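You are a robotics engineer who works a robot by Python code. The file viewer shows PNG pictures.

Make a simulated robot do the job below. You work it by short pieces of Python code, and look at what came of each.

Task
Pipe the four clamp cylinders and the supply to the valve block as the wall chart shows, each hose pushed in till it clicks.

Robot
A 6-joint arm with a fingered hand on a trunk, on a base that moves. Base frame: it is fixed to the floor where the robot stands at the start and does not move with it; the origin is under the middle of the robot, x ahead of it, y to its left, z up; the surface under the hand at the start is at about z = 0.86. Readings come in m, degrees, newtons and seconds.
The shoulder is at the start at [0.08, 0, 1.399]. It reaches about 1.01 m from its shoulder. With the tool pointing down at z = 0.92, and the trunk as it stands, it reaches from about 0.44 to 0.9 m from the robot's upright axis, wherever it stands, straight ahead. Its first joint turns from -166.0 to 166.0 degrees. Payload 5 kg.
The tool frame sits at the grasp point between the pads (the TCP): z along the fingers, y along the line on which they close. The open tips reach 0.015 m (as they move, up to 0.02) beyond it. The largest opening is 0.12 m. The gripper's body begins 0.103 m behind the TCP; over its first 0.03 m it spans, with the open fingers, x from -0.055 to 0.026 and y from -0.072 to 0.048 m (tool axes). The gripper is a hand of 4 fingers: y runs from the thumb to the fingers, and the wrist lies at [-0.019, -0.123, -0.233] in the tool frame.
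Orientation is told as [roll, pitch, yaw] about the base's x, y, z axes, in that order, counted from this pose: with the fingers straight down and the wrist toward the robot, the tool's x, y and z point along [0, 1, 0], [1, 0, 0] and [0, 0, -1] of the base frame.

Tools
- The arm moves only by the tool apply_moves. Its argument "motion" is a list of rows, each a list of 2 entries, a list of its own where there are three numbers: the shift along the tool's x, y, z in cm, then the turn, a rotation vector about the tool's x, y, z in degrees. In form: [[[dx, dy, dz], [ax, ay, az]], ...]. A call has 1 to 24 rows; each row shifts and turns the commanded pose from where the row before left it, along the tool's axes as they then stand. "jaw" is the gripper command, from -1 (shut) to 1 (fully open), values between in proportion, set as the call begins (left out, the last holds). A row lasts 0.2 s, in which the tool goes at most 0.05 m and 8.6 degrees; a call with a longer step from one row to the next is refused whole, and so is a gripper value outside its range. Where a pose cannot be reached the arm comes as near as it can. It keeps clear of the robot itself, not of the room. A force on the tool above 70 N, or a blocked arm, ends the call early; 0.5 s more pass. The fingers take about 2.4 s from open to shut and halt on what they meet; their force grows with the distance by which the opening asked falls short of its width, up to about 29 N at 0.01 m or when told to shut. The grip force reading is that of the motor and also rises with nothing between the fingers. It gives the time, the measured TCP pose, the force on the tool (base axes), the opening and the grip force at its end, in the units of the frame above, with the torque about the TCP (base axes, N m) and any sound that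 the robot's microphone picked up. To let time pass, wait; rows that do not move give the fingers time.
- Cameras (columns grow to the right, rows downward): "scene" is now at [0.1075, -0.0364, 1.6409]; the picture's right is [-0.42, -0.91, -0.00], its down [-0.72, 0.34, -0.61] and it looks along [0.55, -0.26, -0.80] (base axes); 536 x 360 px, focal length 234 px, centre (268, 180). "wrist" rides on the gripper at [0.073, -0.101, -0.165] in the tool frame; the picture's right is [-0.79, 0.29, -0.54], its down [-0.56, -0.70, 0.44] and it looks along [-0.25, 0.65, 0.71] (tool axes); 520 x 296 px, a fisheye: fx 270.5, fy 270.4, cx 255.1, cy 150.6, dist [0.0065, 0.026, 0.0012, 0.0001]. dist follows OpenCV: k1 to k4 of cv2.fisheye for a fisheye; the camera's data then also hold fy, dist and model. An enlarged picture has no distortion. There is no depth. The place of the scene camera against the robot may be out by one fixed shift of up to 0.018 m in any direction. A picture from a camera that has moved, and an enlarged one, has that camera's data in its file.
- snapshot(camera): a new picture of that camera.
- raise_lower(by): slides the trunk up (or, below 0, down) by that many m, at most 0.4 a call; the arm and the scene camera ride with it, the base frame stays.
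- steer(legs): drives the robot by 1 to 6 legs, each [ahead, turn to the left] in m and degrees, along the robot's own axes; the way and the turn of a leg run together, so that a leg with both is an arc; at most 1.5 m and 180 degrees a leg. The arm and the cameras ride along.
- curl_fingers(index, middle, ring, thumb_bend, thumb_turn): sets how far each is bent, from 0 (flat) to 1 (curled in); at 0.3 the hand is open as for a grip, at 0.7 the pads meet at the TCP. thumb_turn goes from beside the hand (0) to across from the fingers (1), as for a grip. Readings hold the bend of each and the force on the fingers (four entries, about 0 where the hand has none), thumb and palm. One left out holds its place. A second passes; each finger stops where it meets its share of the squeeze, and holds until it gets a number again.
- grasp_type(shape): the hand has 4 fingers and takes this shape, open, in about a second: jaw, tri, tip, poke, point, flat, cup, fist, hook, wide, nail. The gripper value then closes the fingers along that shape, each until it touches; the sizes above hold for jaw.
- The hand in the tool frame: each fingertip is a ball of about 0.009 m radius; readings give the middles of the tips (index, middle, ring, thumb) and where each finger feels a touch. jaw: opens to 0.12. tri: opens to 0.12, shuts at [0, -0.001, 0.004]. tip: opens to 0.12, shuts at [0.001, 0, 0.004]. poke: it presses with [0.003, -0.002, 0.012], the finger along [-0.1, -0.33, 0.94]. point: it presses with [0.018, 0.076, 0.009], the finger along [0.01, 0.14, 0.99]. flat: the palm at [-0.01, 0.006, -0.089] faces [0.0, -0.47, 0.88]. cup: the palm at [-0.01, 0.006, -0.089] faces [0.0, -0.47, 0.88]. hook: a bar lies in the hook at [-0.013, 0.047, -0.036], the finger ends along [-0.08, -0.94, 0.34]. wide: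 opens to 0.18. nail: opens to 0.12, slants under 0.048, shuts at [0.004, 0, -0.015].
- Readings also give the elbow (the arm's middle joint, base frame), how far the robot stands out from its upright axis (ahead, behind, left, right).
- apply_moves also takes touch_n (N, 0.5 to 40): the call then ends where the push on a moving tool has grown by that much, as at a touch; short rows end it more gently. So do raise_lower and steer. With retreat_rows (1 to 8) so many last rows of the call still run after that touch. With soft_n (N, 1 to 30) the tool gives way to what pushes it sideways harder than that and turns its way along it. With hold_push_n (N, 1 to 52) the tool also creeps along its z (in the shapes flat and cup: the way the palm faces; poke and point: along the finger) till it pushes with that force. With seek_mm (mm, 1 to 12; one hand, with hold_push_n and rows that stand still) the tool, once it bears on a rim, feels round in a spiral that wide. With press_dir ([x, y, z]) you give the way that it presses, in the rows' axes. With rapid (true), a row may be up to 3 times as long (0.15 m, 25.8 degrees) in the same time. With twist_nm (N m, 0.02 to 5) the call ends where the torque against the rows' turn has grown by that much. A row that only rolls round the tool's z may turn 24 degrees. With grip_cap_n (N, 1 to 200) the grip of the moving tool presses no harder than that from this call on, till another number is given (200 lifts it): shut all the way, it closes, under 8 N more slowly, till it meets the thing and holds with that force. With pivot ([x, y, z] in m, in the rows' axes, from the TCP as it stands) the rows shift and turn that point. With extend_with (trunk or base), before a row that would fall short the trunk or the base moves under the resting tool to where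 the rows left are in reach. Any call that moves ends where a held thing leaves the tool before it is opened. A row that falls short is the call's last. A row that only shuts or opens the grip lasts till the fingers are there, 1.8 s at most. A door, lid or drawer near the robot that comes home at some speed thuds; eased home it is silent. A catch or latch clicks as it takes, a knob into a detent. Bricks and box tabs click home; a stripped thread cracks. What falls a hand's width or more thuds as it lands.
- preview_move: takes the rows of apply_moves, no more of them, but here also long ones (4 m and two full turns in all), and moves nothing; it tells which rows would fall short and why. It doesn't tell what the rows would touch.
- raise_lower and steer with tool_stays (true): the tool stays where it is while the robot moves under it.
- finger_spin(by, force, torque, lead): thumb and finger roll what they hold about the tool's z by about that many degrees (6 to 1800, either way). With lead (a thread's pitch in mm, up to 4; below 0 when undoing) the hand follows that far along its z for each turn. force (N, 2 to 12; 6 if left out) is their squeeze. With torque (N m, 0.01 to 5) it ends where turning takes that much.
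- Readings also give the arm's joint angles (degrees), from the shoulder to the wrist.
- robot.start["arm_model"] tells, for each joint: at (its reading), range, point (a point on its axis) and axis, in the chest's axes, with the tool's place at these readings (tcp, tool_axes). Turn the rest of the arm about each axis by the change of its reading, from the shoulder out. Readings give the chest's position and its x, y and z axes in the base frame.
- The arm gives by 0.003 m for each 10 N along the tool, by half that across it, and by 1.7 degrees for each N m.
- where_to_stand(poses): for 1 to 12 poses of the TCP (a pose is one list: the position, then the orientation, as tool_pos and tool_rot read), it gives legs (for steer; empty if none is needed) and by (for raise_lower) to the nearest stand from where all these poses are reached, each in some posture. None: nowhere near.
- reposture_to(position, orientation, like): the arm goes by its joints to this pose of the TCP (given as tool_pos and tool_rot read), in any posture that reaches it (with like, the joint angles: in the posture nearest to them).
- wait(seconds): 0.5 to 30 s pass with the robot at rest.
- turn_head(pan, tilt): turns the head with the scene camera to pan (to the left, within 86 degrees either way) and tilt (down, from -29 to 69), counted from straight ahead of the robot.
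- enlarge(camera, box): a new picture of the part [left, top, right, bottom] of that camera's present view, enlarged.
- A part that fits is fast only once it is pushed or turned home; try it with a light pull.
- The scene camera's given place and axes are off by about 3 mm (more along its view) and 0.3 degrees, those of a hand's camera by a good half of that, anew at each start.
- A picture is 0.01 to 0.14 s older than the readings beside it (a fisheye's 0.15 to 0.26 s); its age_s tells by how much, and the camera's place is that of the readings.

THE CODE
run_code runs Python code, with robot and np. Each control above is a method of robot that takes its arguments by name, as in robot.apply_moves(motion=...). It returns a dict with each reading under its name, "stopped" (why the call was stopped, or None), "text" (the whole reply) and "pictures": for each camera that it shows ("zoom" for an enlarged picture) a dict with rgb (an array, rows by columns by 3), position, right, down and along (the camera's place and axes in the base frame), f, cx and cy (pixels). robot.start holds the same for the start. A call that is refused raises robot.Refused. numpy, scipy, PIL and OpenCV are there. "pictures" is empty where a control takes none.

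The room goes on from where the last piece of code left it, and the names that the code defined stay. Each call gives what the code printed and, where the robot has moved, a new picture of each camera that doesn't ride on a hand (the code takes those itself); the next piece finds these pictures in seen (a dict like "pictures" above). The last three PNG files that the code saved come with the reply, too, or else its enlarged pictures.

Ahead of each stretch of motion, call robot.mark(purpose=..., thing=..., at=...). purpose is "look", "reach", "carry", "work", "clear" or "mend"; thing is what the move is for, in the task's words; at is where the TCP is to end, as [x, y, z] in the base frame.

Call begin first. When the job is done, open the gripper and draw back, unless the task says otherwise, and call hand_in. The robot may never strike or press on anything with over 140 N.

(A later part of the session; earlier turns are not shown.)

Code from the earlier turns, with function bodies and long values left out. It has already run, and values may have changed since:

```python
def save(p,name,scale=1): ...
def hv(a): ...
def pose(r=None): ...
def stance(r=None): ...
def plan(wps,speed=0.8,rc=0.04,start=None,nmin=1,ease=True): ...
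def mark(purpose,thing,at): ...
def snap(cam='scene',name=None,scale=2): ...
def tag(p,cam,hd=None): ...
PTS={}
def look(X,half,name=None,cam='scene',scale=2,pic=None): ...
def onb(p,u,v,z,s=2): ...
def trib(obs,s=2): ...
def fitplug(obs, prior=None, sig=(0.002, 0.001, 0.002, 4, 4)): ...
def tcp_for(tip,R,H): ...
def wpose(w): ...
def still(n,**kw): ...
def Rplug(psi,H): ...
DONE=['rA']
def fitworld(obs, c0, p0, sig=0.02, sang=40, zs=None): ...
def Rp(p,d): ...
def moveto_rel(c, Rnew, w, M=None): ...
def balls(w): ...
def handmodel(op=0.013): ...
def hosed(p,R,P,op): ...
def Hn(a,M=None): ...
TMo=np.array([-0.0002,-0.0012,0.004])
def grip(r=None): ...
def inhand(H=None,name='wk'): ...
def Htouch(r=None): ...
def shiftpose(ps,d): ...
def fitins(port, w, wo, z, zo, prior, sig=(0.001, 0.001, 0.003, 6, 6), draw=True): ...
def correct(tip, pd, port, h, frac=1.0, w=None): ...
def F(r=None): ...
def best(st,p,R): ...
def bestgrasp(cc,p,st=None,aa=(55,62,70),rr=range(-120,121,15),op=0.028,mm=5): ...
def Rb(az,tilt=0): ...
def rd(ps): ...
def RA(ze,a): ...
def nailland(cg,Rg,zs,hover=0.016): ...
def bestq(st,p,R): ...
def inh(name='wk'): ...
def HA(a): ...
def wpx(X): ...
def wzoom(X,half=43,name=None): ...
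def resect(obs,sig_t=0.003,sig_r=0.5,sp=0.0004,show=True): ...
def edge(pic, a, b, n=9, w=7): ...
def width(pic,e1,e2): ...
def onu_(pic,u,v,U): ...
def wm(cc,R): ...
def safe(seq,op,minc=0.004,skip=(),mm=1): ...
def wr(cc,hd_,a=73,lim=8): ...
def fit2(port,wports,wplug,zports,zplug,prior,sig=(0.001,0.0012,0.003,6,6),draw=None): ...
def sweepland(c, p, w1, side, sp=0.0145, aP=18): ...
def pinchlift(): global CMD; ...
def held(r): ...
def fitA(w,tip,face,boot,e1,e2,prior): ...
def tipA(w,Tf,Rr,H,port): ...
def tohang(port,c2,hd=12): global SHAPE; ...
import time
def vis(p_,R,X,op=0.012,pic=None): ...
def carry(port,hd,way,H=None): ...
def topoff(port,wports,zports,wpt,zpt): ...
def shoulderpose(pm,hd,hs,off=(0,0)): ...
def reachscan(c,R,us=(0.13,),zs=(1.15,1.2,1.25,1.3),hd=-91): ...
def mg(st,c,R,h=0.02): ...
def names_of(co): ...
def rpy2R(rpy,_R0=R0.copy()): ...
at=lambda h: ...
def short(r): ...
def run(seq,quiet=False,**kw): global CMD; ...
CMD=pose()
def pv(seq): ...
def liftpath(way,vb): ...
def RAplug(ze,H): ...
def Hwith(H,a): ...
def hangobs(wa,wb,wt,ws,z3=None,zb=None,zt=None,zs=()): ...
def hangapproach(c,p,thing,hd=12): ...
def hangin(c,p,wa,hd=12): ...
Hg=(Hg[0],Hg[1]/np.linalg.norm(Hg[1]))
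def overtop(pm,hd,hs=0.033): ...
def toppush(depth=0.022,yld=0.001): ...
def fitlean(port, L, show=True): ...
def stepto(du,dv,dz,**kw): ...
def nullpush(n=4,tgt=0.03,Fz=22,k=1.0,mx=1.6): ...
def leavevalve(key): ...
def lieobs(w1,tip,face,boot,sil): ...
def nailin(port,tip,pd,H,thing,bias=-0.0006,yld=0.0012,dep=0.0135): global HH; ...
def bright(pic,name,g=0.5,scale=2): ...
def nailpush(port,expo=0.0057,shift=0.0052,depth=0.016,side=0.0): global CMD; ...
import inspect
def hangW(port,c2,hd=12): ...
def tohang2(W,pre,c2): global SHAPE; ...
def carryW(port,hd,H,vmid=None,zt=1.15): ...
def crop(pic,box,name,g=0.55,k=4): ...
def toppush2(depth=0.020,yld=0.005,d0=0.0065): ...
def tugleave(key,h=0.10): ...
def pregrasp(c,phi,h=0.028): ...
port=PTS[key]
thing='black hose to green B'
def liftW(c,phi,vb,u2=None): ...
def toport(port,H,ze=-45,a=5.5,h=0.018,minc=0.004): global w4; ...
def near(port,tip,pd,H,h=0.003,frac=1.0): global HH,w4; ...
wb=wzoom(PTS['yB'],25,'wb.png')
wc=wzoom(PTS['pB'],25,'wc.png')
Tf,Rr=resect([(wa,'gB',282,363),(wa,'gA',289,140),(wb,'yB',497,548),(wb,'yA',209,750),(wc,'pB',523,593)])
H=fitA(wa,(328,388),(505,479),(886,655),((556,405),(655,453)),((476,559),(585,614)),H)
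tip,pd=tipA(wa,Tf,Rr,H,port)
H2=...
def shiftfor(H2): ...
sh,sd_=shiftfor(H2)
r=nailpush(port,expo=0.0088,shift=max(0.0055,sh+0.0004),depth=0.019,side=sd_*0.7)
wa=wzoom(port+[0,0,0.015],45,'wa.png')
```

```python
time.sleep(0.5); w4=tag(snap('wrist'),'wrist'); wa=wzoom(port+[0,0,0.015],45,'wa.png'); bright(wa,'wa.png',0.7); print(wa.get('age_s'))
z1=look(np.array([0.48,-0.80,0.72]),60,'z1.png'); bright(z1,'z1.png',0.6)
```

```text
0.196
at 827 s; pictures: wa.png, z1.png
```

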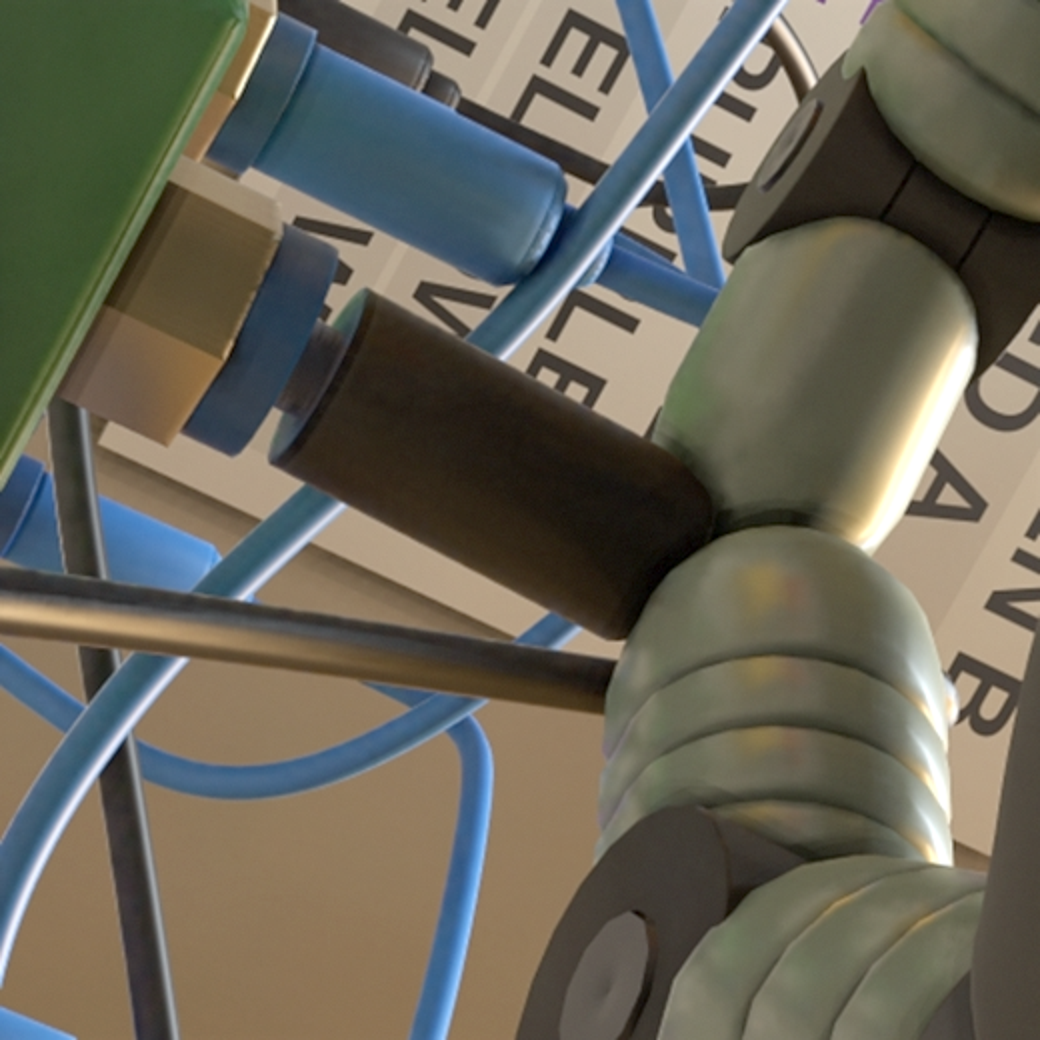

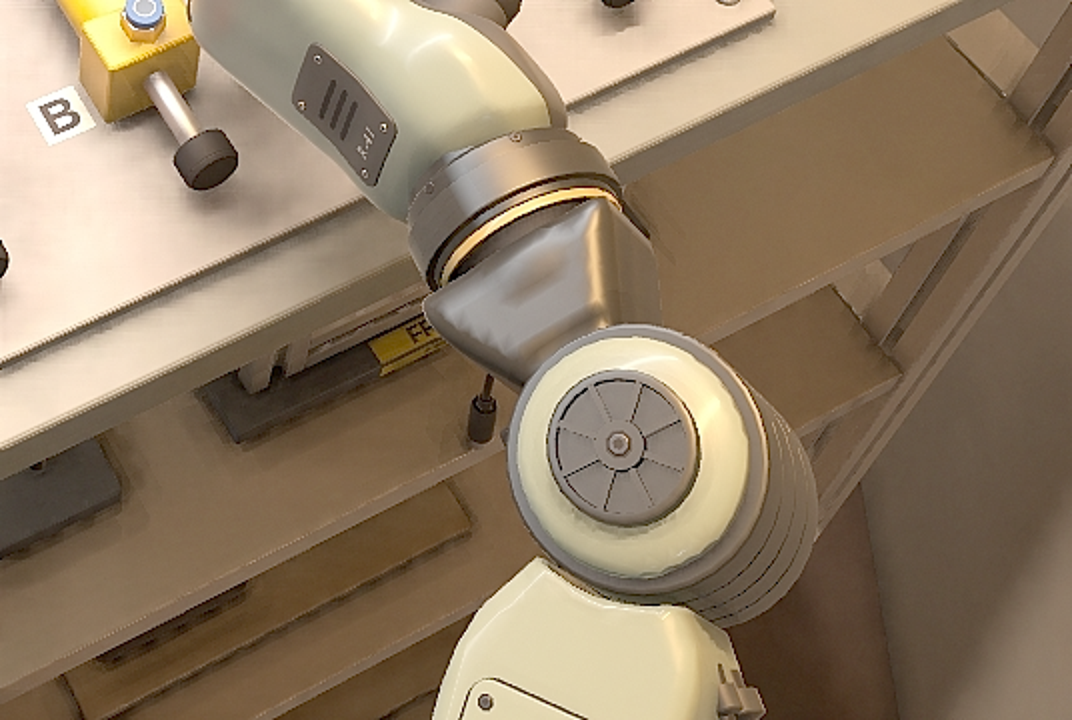

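```python
za=pose()[0][2]; tg=(CMD[0]+[0.0004,0.0008,-0.002],CMD[1]); r=run([tg]*2); grip(r); print(F(r),za-pose()[0][2]); time.sleep(0.3)
w4=tag(snap('wrist'),'wrist'); wa=wzoom(port+[0,0,0.015],45,'wa.png'); bright(wa,'wa.png',0.7)
```

```text
t 827.6 p [ 0.6033 -0.7588  0.9527] F [ 1.2  3.2 20.2] grip 12.3 q [ -38.9   -2.9  114.9   66.2  -48.  -140.7] stop: None []
  err mm [-2.4  2.4  9.3] deg 0.64
  t 827.6 open 0.0 ff 15.8 0.0 7.1 palm 0.0 grip 12.3 | [  5.4   7.6 -14.9] d [ 4.  -7.3  3.3] | [  2.  -10.3 -17.9] d [7.5 4.8 7.2]  []
[ 1.2  3.2 20.2] 0.0006000000000000449
at 828 s; pictures: scene, wa.png
```

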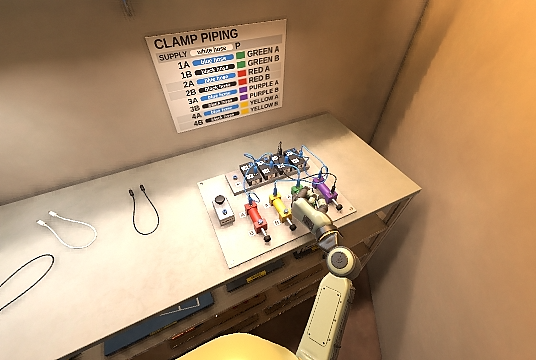

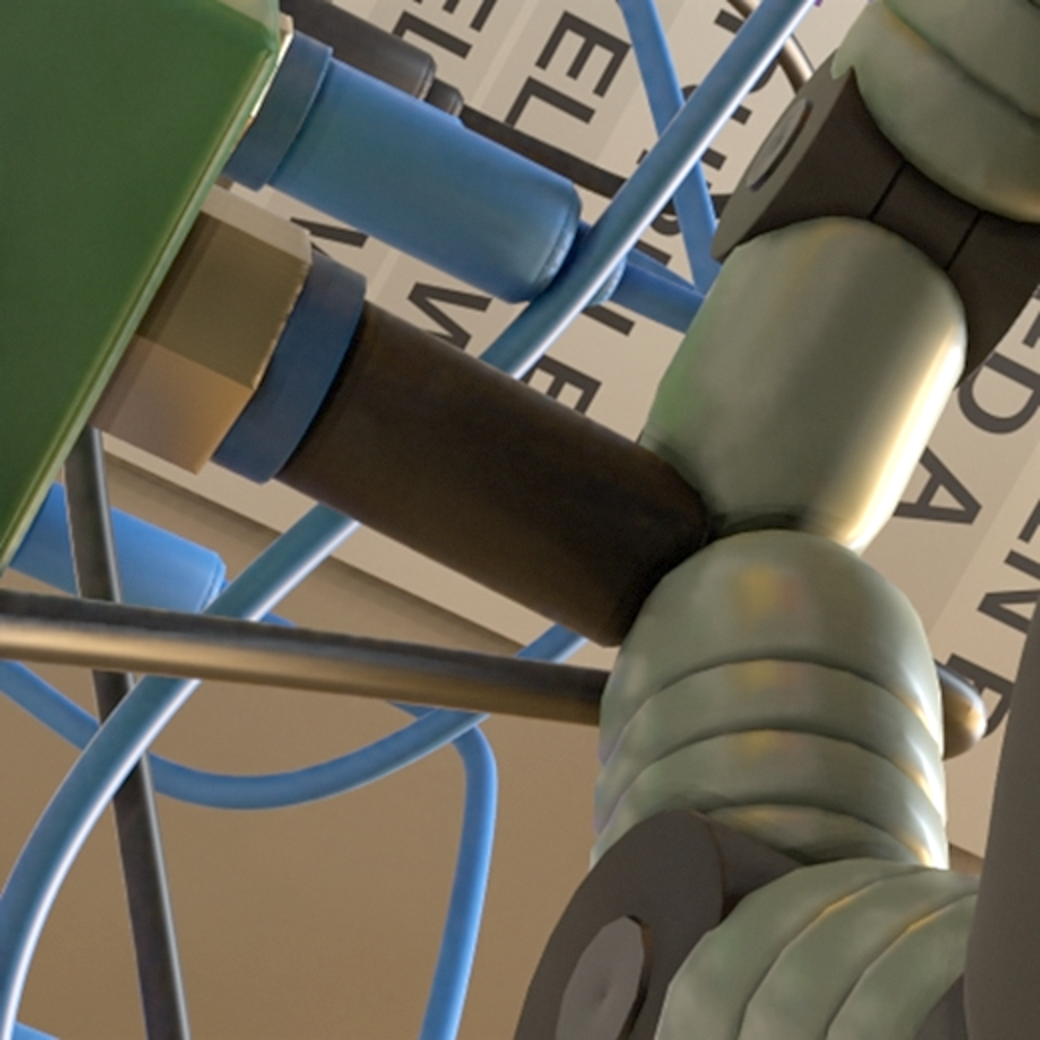

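```python
DONE.append('gB')
for U in (0.47,0.48,0.49): print(onu_(z1,482,420,U))
c2=onu_(z1,482,420,0.484)
def tug():
    pa=pose()[0]; Rq=CMD[1]; p1=np.array([CMD[0][0],CMD[0][1],pa[2]])
    mark('work','light pull on the hose end',p1+[0,0,0.004])
    r=run([(p1+[0,0,-0.003],Rq),(p1+[0,0,0.002],Rq),(p1+[0,0,0.0045],Rq),(p1+[0,0,0.0045],Rq)],quiet=True); print('pull',F(r)); return r
def hangW2(port,c2,hd=12):
    pre,W=hangW(port,c2,hd); vb=stance()[1]
    W[1]=(np.array([0.51,min(port[1]+0.04,vb-0.39),1.0]),W[1][1]); W[2]=(np.array([0.41,min(c2[1]+0.01,vb-0.455),0.92]),W[2][1]); return pre,W
pre,W=hangW2(port,c2); seq=plan(W,speed=0.85,rc=0.04,start=pre[-1]); safe(seq[2:],0.03,minc=0.01)
tug(); pre,W=hangW2(port,c2)
r=tohang2(W,pre,c2); print(r['stopped']); time.sleep(0.5)
w4=tag(snap('wrist'),'wrist'); bright(w4,'w4.png',0.6); wa=wzoom(c2,36,'wa.png'); bright(wa,'wa.png',0.6)
z3=look(c2,22,'z3.png'); bright(z3,'z3.png',0.6)
```

```text
[ 0.47   -0.7686  0.7113]
[ 0.48   -0.7826  0.6786]
[ 0.49   -0.7966  0.646 ]
{'n': 22, 'margin': 5.7, 'err': 0.0, 'step': 16.2, 'elbowz': 9.0, 'wristz': 1.081, 'wall': 0.345, 'q': array([-20.4,  -9.7, 105.6,  22. , -54.5,  12.7])}
  min clearance 49 mm itip-gBplug at row 0 of 22
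pull [-1.1  2.  -1.1]
{'n': 22, 'margin': 5.6, 'err': 0.0, 'step': 14.5, 'elbowz': 9.0, 'wristz': 1.081, 'wall': 0.345, 'q': array([-20.1,  -9.9, 105.8,  22.3, -54.6,  12.4])}
  min clearance 49 mm itip-gBplug at row 0 of 22
t 834.7 p [ 0.3976 -0.7981  0.6935] F [ 0.7 -0.  -0.4] grip 0.0 q [-20.  -10.1 105.7  22.9 -54.4  12.1] stop: None []
  err mm [-1.4  0.1 -2.1] deg 0.41
None
at 836 s; pictures: scene, w4.png, wa.png, z3.png
```

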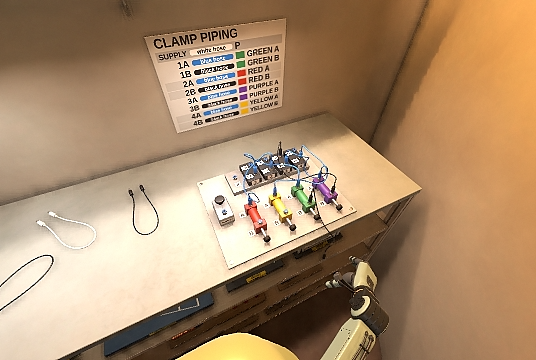

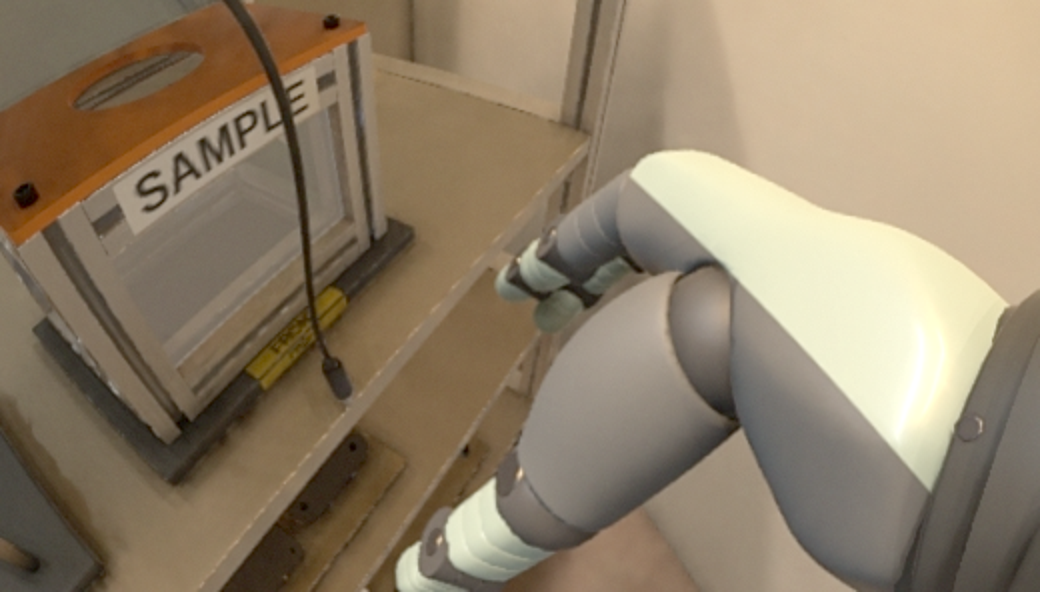

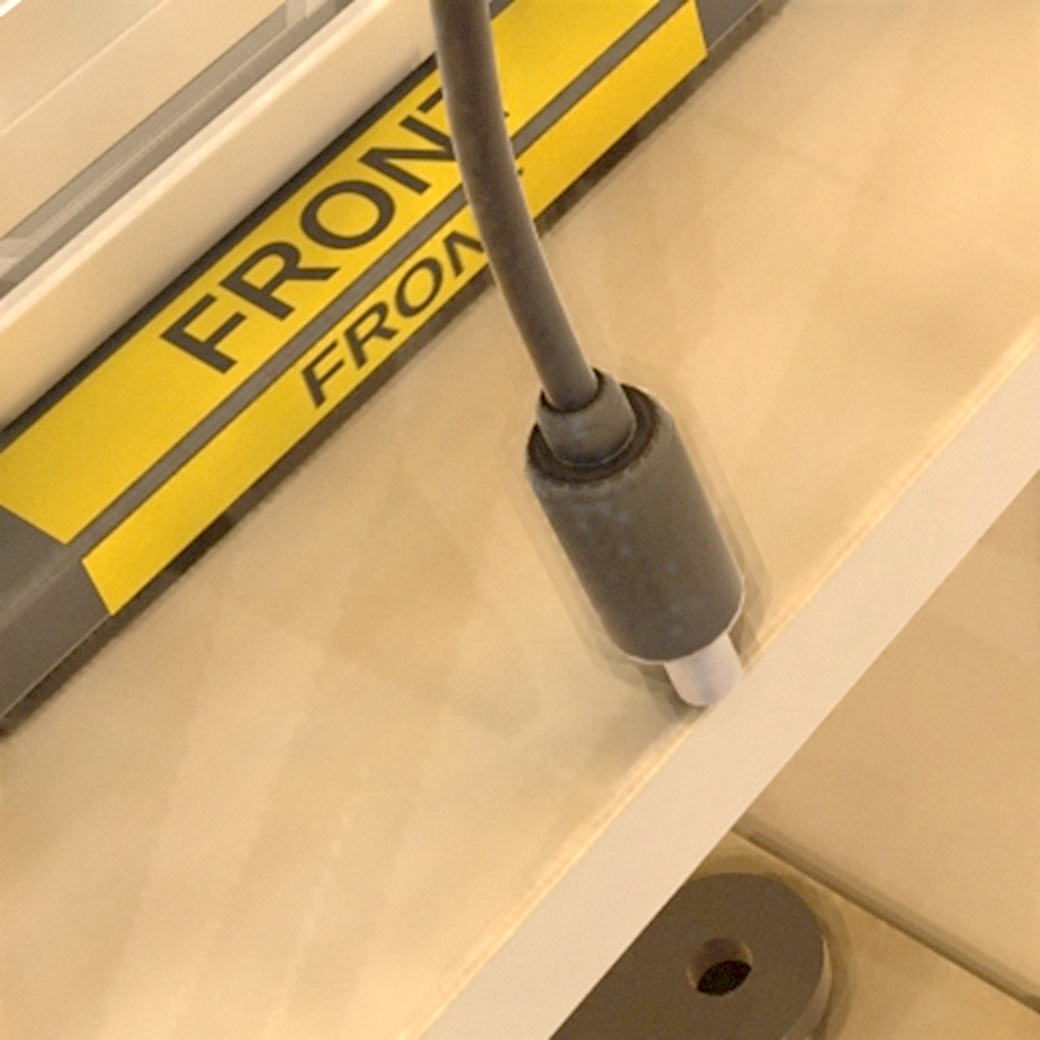

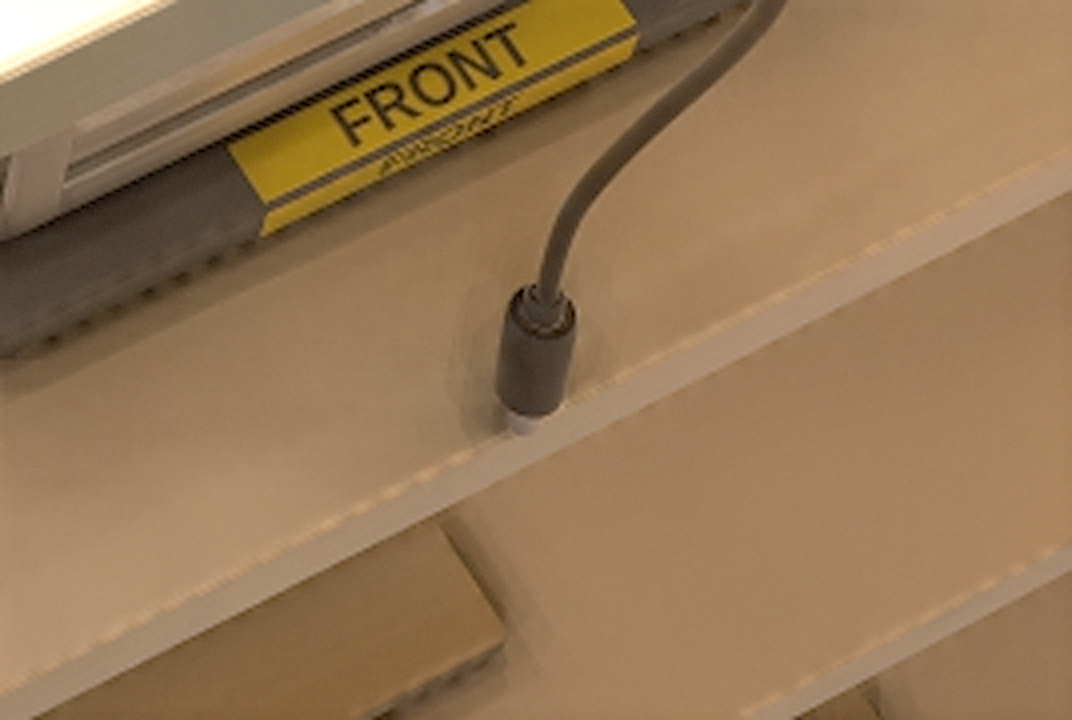

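```python
c,p=fitworld(hangobs(wa,(572,392),(711,682),[(537,497),(604,627),(679,432),(740,570)],z3,(547,296),(524,422),[(504,325),(496,385),(577,330),(566,392)]),c2,[0,0,-1.])
print('base of sample box',onb(z3,263,237,0.575),onb(z3,263,237,0.59), 'shelf edge',onb(z3,530,425,0.575),onb(z3,530,425,0.59))
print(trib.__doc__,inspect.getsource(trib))
```

```text
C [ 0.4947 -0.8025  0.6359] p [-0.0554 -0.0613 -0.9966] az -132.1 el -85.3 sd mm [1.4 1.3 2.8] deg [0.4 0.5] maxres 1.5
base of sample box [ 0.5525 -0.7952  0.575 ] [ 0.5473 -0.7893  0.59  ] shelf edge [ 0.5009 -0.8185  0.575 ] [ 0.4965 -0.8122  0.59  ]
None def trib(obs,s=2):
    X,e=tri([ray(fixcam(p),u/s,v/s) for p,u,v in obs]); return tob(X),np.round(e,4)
at 836 s; pictures: none, as the robot has not moved
```

```python
thing='black hose, free end (to 1B)'
r=hangapproach(c,p,thing); time.sleep(0.3)
w4=tag(snap('wrist'),'wrist'); wa=wzoom(c,43); bright(wa,'wa.png',0.6)
z3=look(c,22,'z3.png'); bright(z3,'z3.png',0.6)
```

```text
{'n': 8, 'margin': 42.3, 'err': 0.0, 'step': 2.4, 'elbowz': 9.0, 'wristz': 0.882, 'wall': 0.346, 'q': array([-33. ,  -4.2,  91.6,   8.8, -41.3,  25.1])}
  min clearance 36 mm cam-table at row 7 of 8
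t 837.9 p [ 0.4708 -0.8093  0.6409] F [ 0.6  0.9 -0.5] grip 0.1 q [-33.3  -4.4  91.6   8.4 -41.   26. ] stop: None []
  err mm [ 0.8 -0.7 -0.7] deg 0.35
  t 837.9 open 28.0 ff 0.1 0.1 0.1 palm 0.1 grip 0.1 | [11.1 21.8  5.6] | [-10.8  22.1   3.6] | [  0.  -23.4   3.5]  []
at 838 s; pictures: scene, wa.png, z3.png
```

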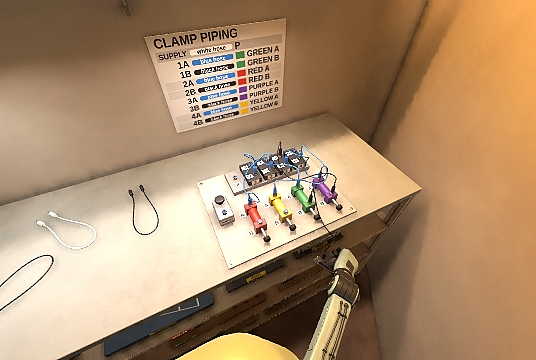

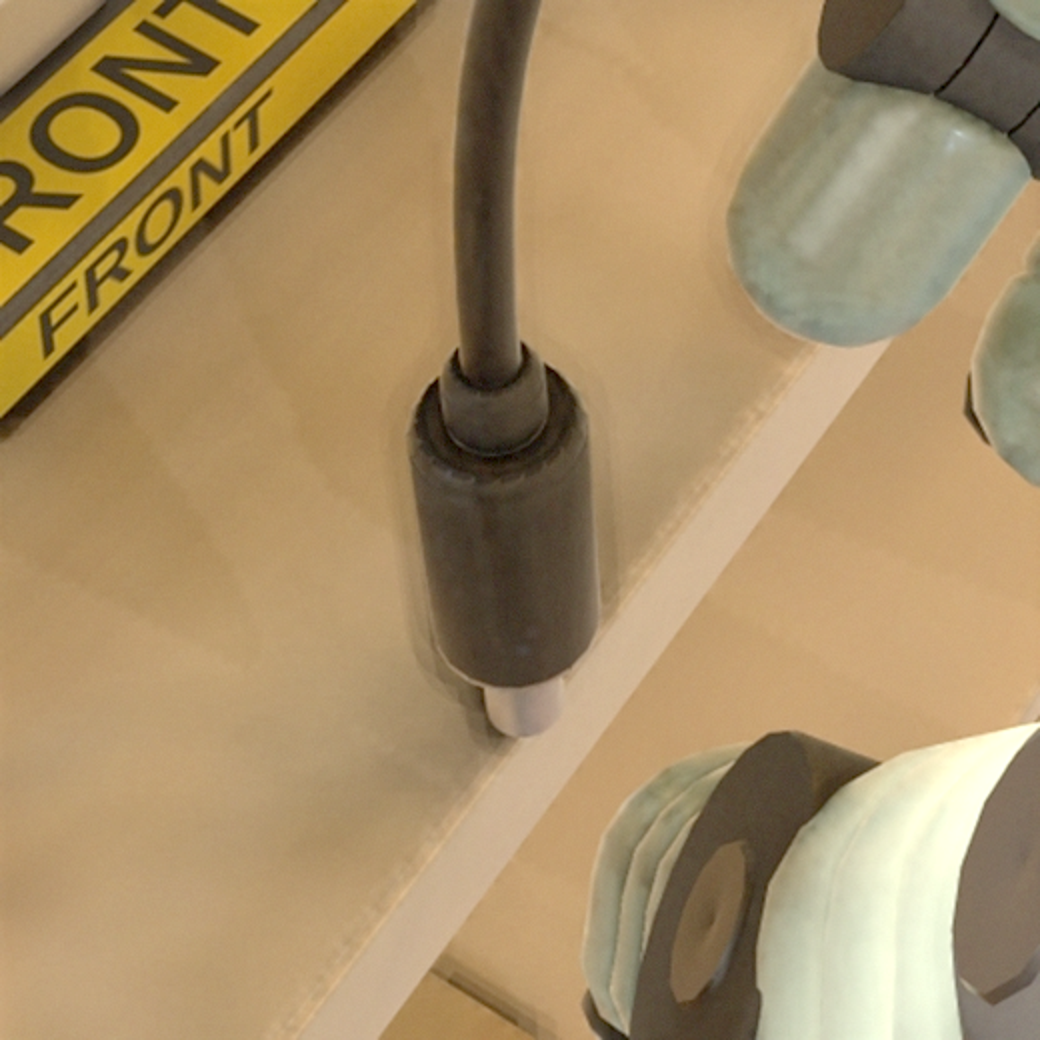

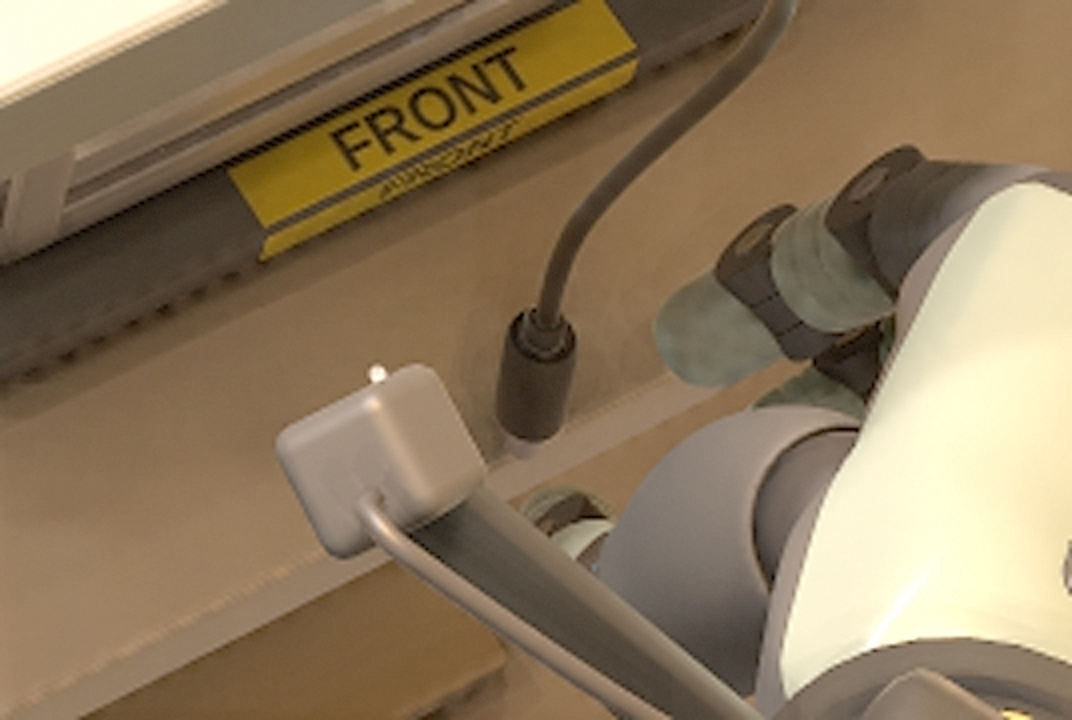

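```python
c,p=fitworld(hangobs(wa,(490,368),(526,711),[(412,475),(434,628),(589,435),(599,605)],z3,(547,321),(524,447),[(504,350),(496,410),(577,355),(566,417)]),c,p)
r=hangin(c,p,wa); wk=inhand(); bright(wk,'wk.png',0.6)
```

```text
C [ 0.4973 -0.8045  0.6286] p [-0.0711 -0.0568 -0.9958] az -141.4 el -84.8 sd mm [1.  1.4 2.8] deg [0.4 0.4] maxres 1.2
[ 0.0269  0.0038 -0.0058]
{'n': 5, 'margin': 55.9, 'err': 0.0, 'step': 1.8, 'elbowz': 9.0, 'wristz': 0.835, 'wall': 0.393, 'q': array([-37.3,  -1.9,  88.8,   3.2, -41.5,  31.5])}
  min clearance 6 mm cam-table at row 4 of 5
t 839.3 p [ 0.497  -0.8049  0.6352] F [-0.   0.3  0. ] grip 0.1 q [-37.6  -2.2  88.8   3.  -40.9  32.1] stop: None []
  err mm [ 0.1  0.1 -0.6] deg 0.38
at 839 s; pictures: scene, wk.png
```

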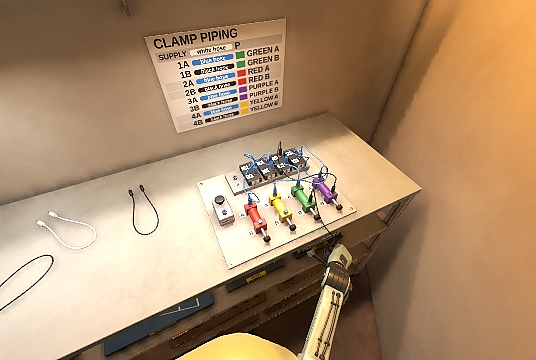

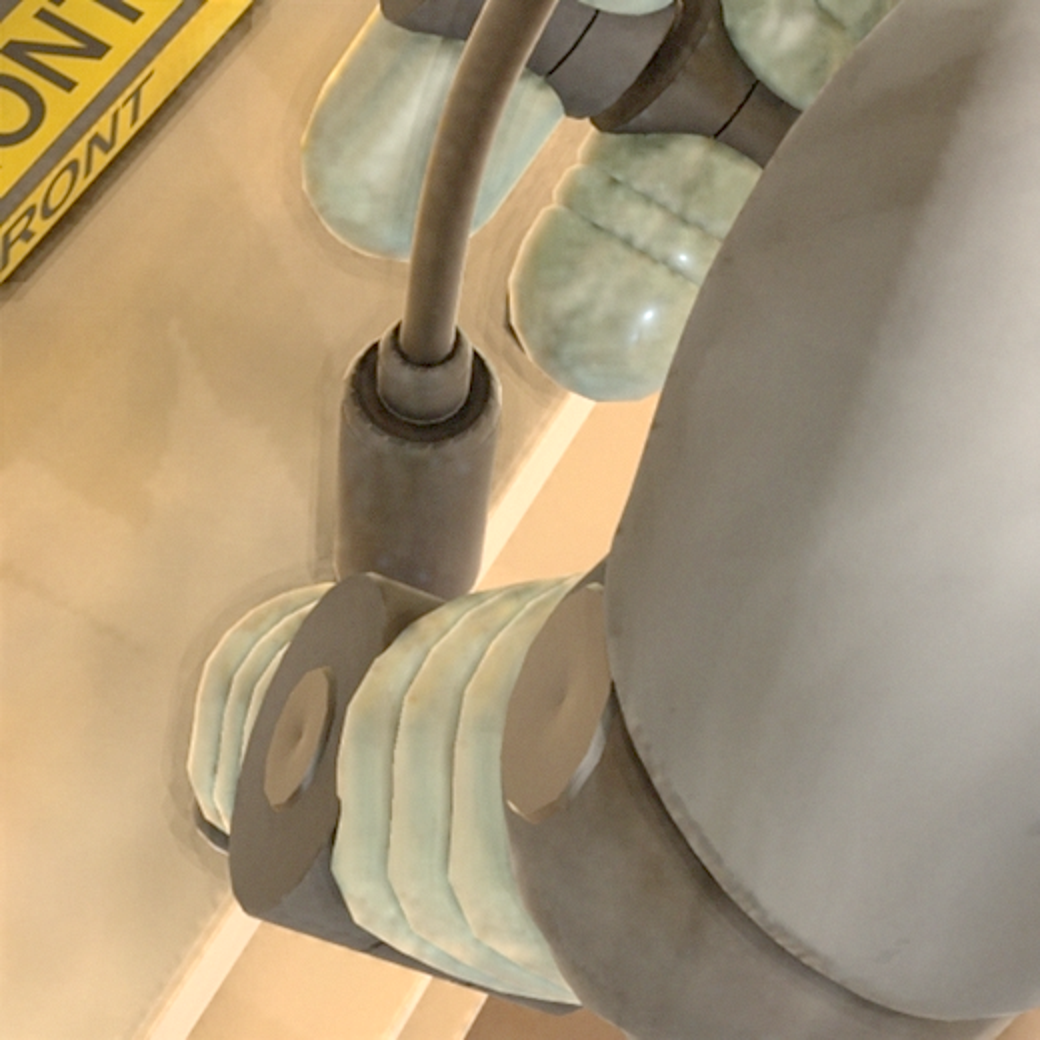

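```python
tg=(CMD[0]+hv(12)*0.0007,CMD[1])
r=run([tg]*3,jaw=-1,grip_cap_n=12); r=still(3); grip(r); time.sleep(0.3)
wk=inhand(Hg); bright(wk,'wk.png',0.6)
key='1B'; port=PTS[key]; hd=115
zv=look(port+[-0.03,-0.02,0.02],36,'zv.png')
```

```text
t 841.6 p [ 0.497  -0.804   0.6361] F [ 0.   0.2 -0.1] grip 11.8 q [-37.6  -2.2  89.    3.  -41.1  32.1] stop: None []
  err mm [-0.6  0.8  0.3] deg 0.38
  t 842.4 open 2.5 ff 4.9 5.7 9.9 palm 0.0 grip 12.2 | [10.9  8.2  5. ] d [-5.3 -3.5 -4.3] | [-12.1  10.    5.3] d [ 6.1 -3.8  4.9] | [  0.1 -11.5   2.7] d [0.3 8.3 0.7]  []
at 842 s; pictures: scene, wko.png, wk.png, zv.png
```

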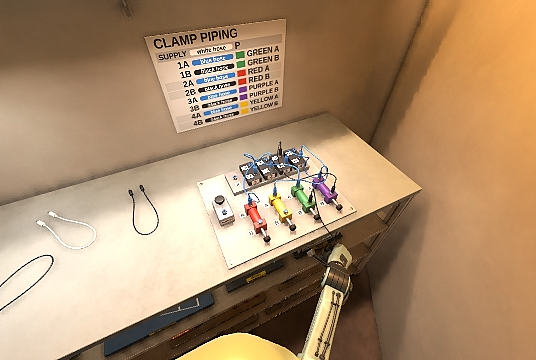

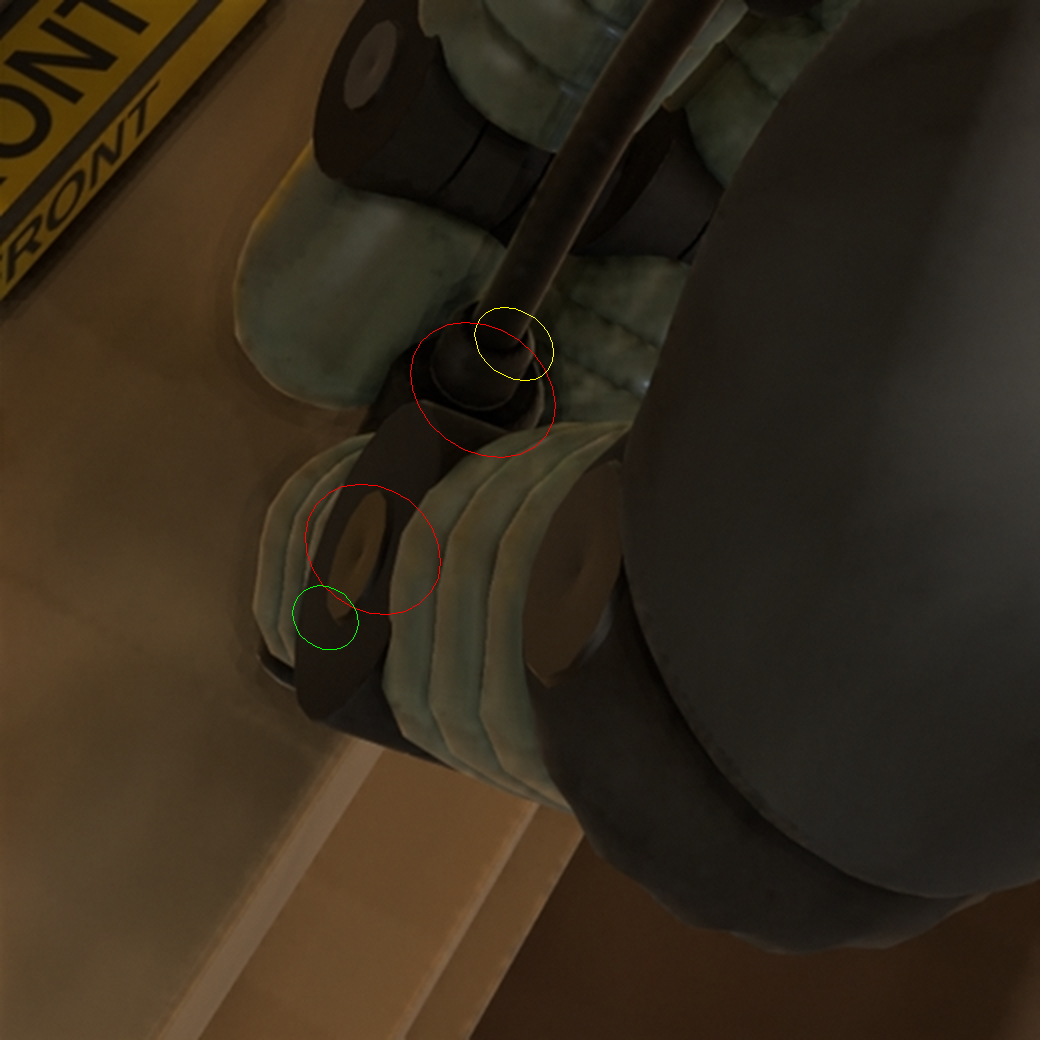

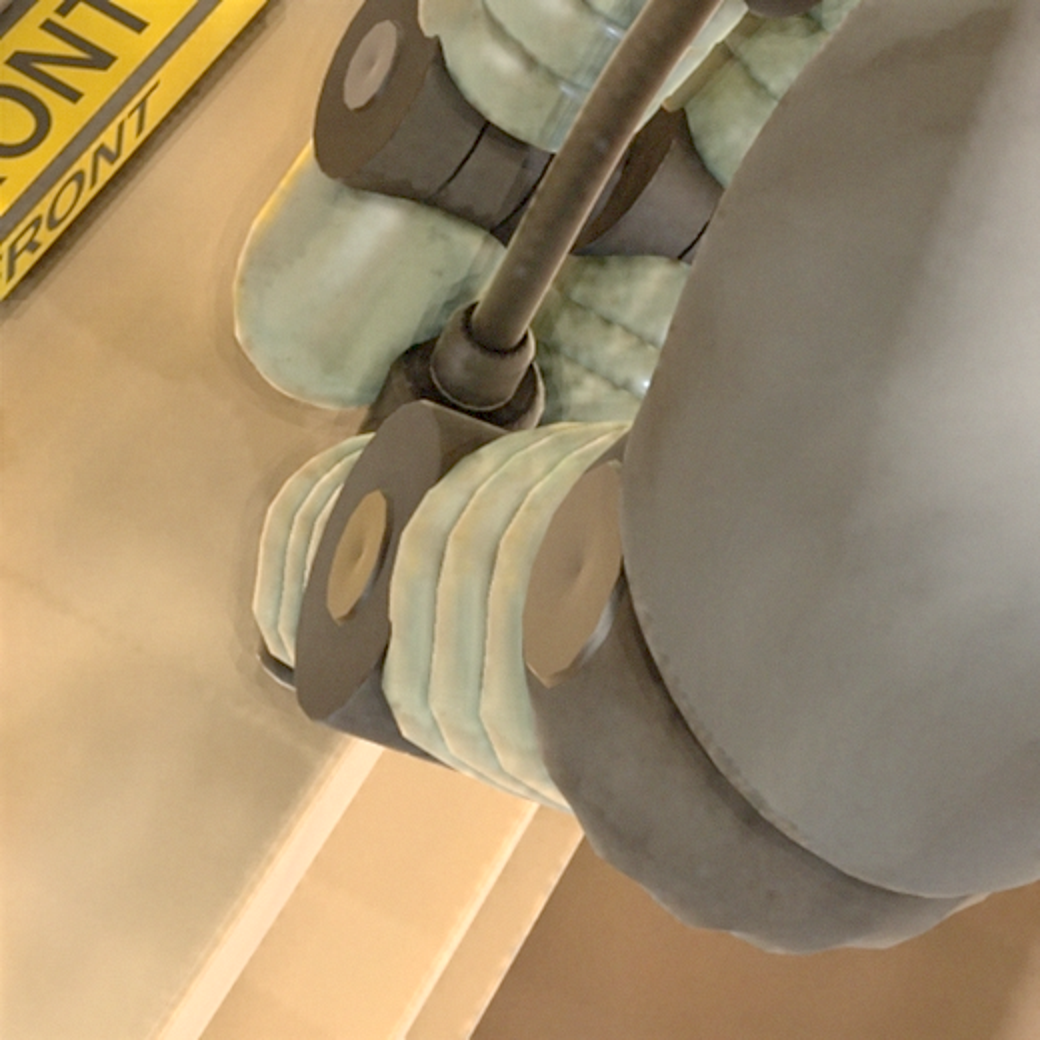

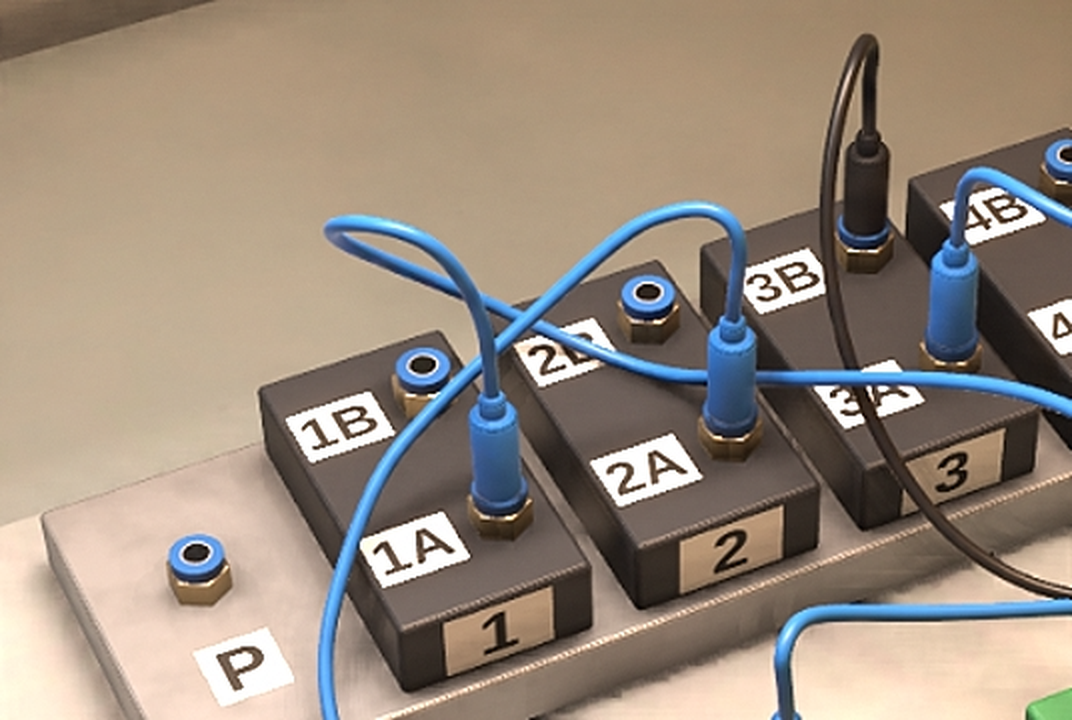

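```python
Hg2=(np.array([-0.002,0.0015,0.0068]),Hg[1])
def carryW2(port,hd,H,vmid=None,zt=1.15,h=0.022,off=(0,0)):
    P_,R_=CMD; c0=P_+R_@TMo; vm=c0[1] if vmid is None else vmid
    Rf=Rplug(hd,H); fin_=(tcp_for(port+[off[0],off[1],h],Rf,H),Rf)
    W=[wm(c0+[-0.055,-0.008,0.002],R_),wr([0.40,vm,0.80],18,66),wr([0.43,vm,1.05],45,73),wr([0.60,(vm+port[1])/2,zt],82,75),wr([port[0]-0.05,port[1]-0.005,zt-0.02],hd-4,76)]+([(fin_[0]+[0,0,0.07],Rf)] if h<0.05 else [])+[fin_]
    return W
W=carryW2(port,hd,Hg2,h=0.09,off=(0.015,0)); seq=plan(W,speed=0.8,rc=0.04); safe(seq,0.008,minc=0.004); pv(seq)
mark('carry','black hose to valve port 1B',port+[0,0,0.05])
r=run(seq); grip(r); time.sleep(0.4)
w4=tag(snap('wrist'),'wrist'); save(w4,'w4.png',2); wa=wzoom(port+[-0.015,0,0.03],70,'wa.png')
zv=look(port+[-0.02,-0.01,0.05],36,'zv.png')
```

```text
{'n': 27, 'margin': 5.7, 'err': 0.0, 'step': 11.4, 'elbowz': 1.117, 'wristz': 1.342, 'wall': 0.321, 'q': array([-59.9,  65.4,  46.7,  42.6, -92.3, -41.5])}
  min clearance 20 mm cam-table at row 0 of 27
every row is in reach
t 849.3 p [ 0.8571 -0.6425  1.0491] F [ 0.9  0.  -0.2] grip 12.0 q [-59.9  64.7  47.9  42.4 -92.5 -41.1] stop: None []
  err mm [-1.3 -1.1 -2.2] deg 0.39
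  t 849.3 open 3.2 ff 5.7 6.6 10.8 palm 0.1 grip 12.0 | [10.4  7.2  4.3] d [-4.4 -2.1 -3.3] | [-12.1  10.    5.3] d [ 5.9 -3.5  4. ] | [  0.1 -11.5   2.7] d [0.3 8.3 1.3]  []
at 849 s; pictures: scene, w4.png, wa.png, zv.png
```

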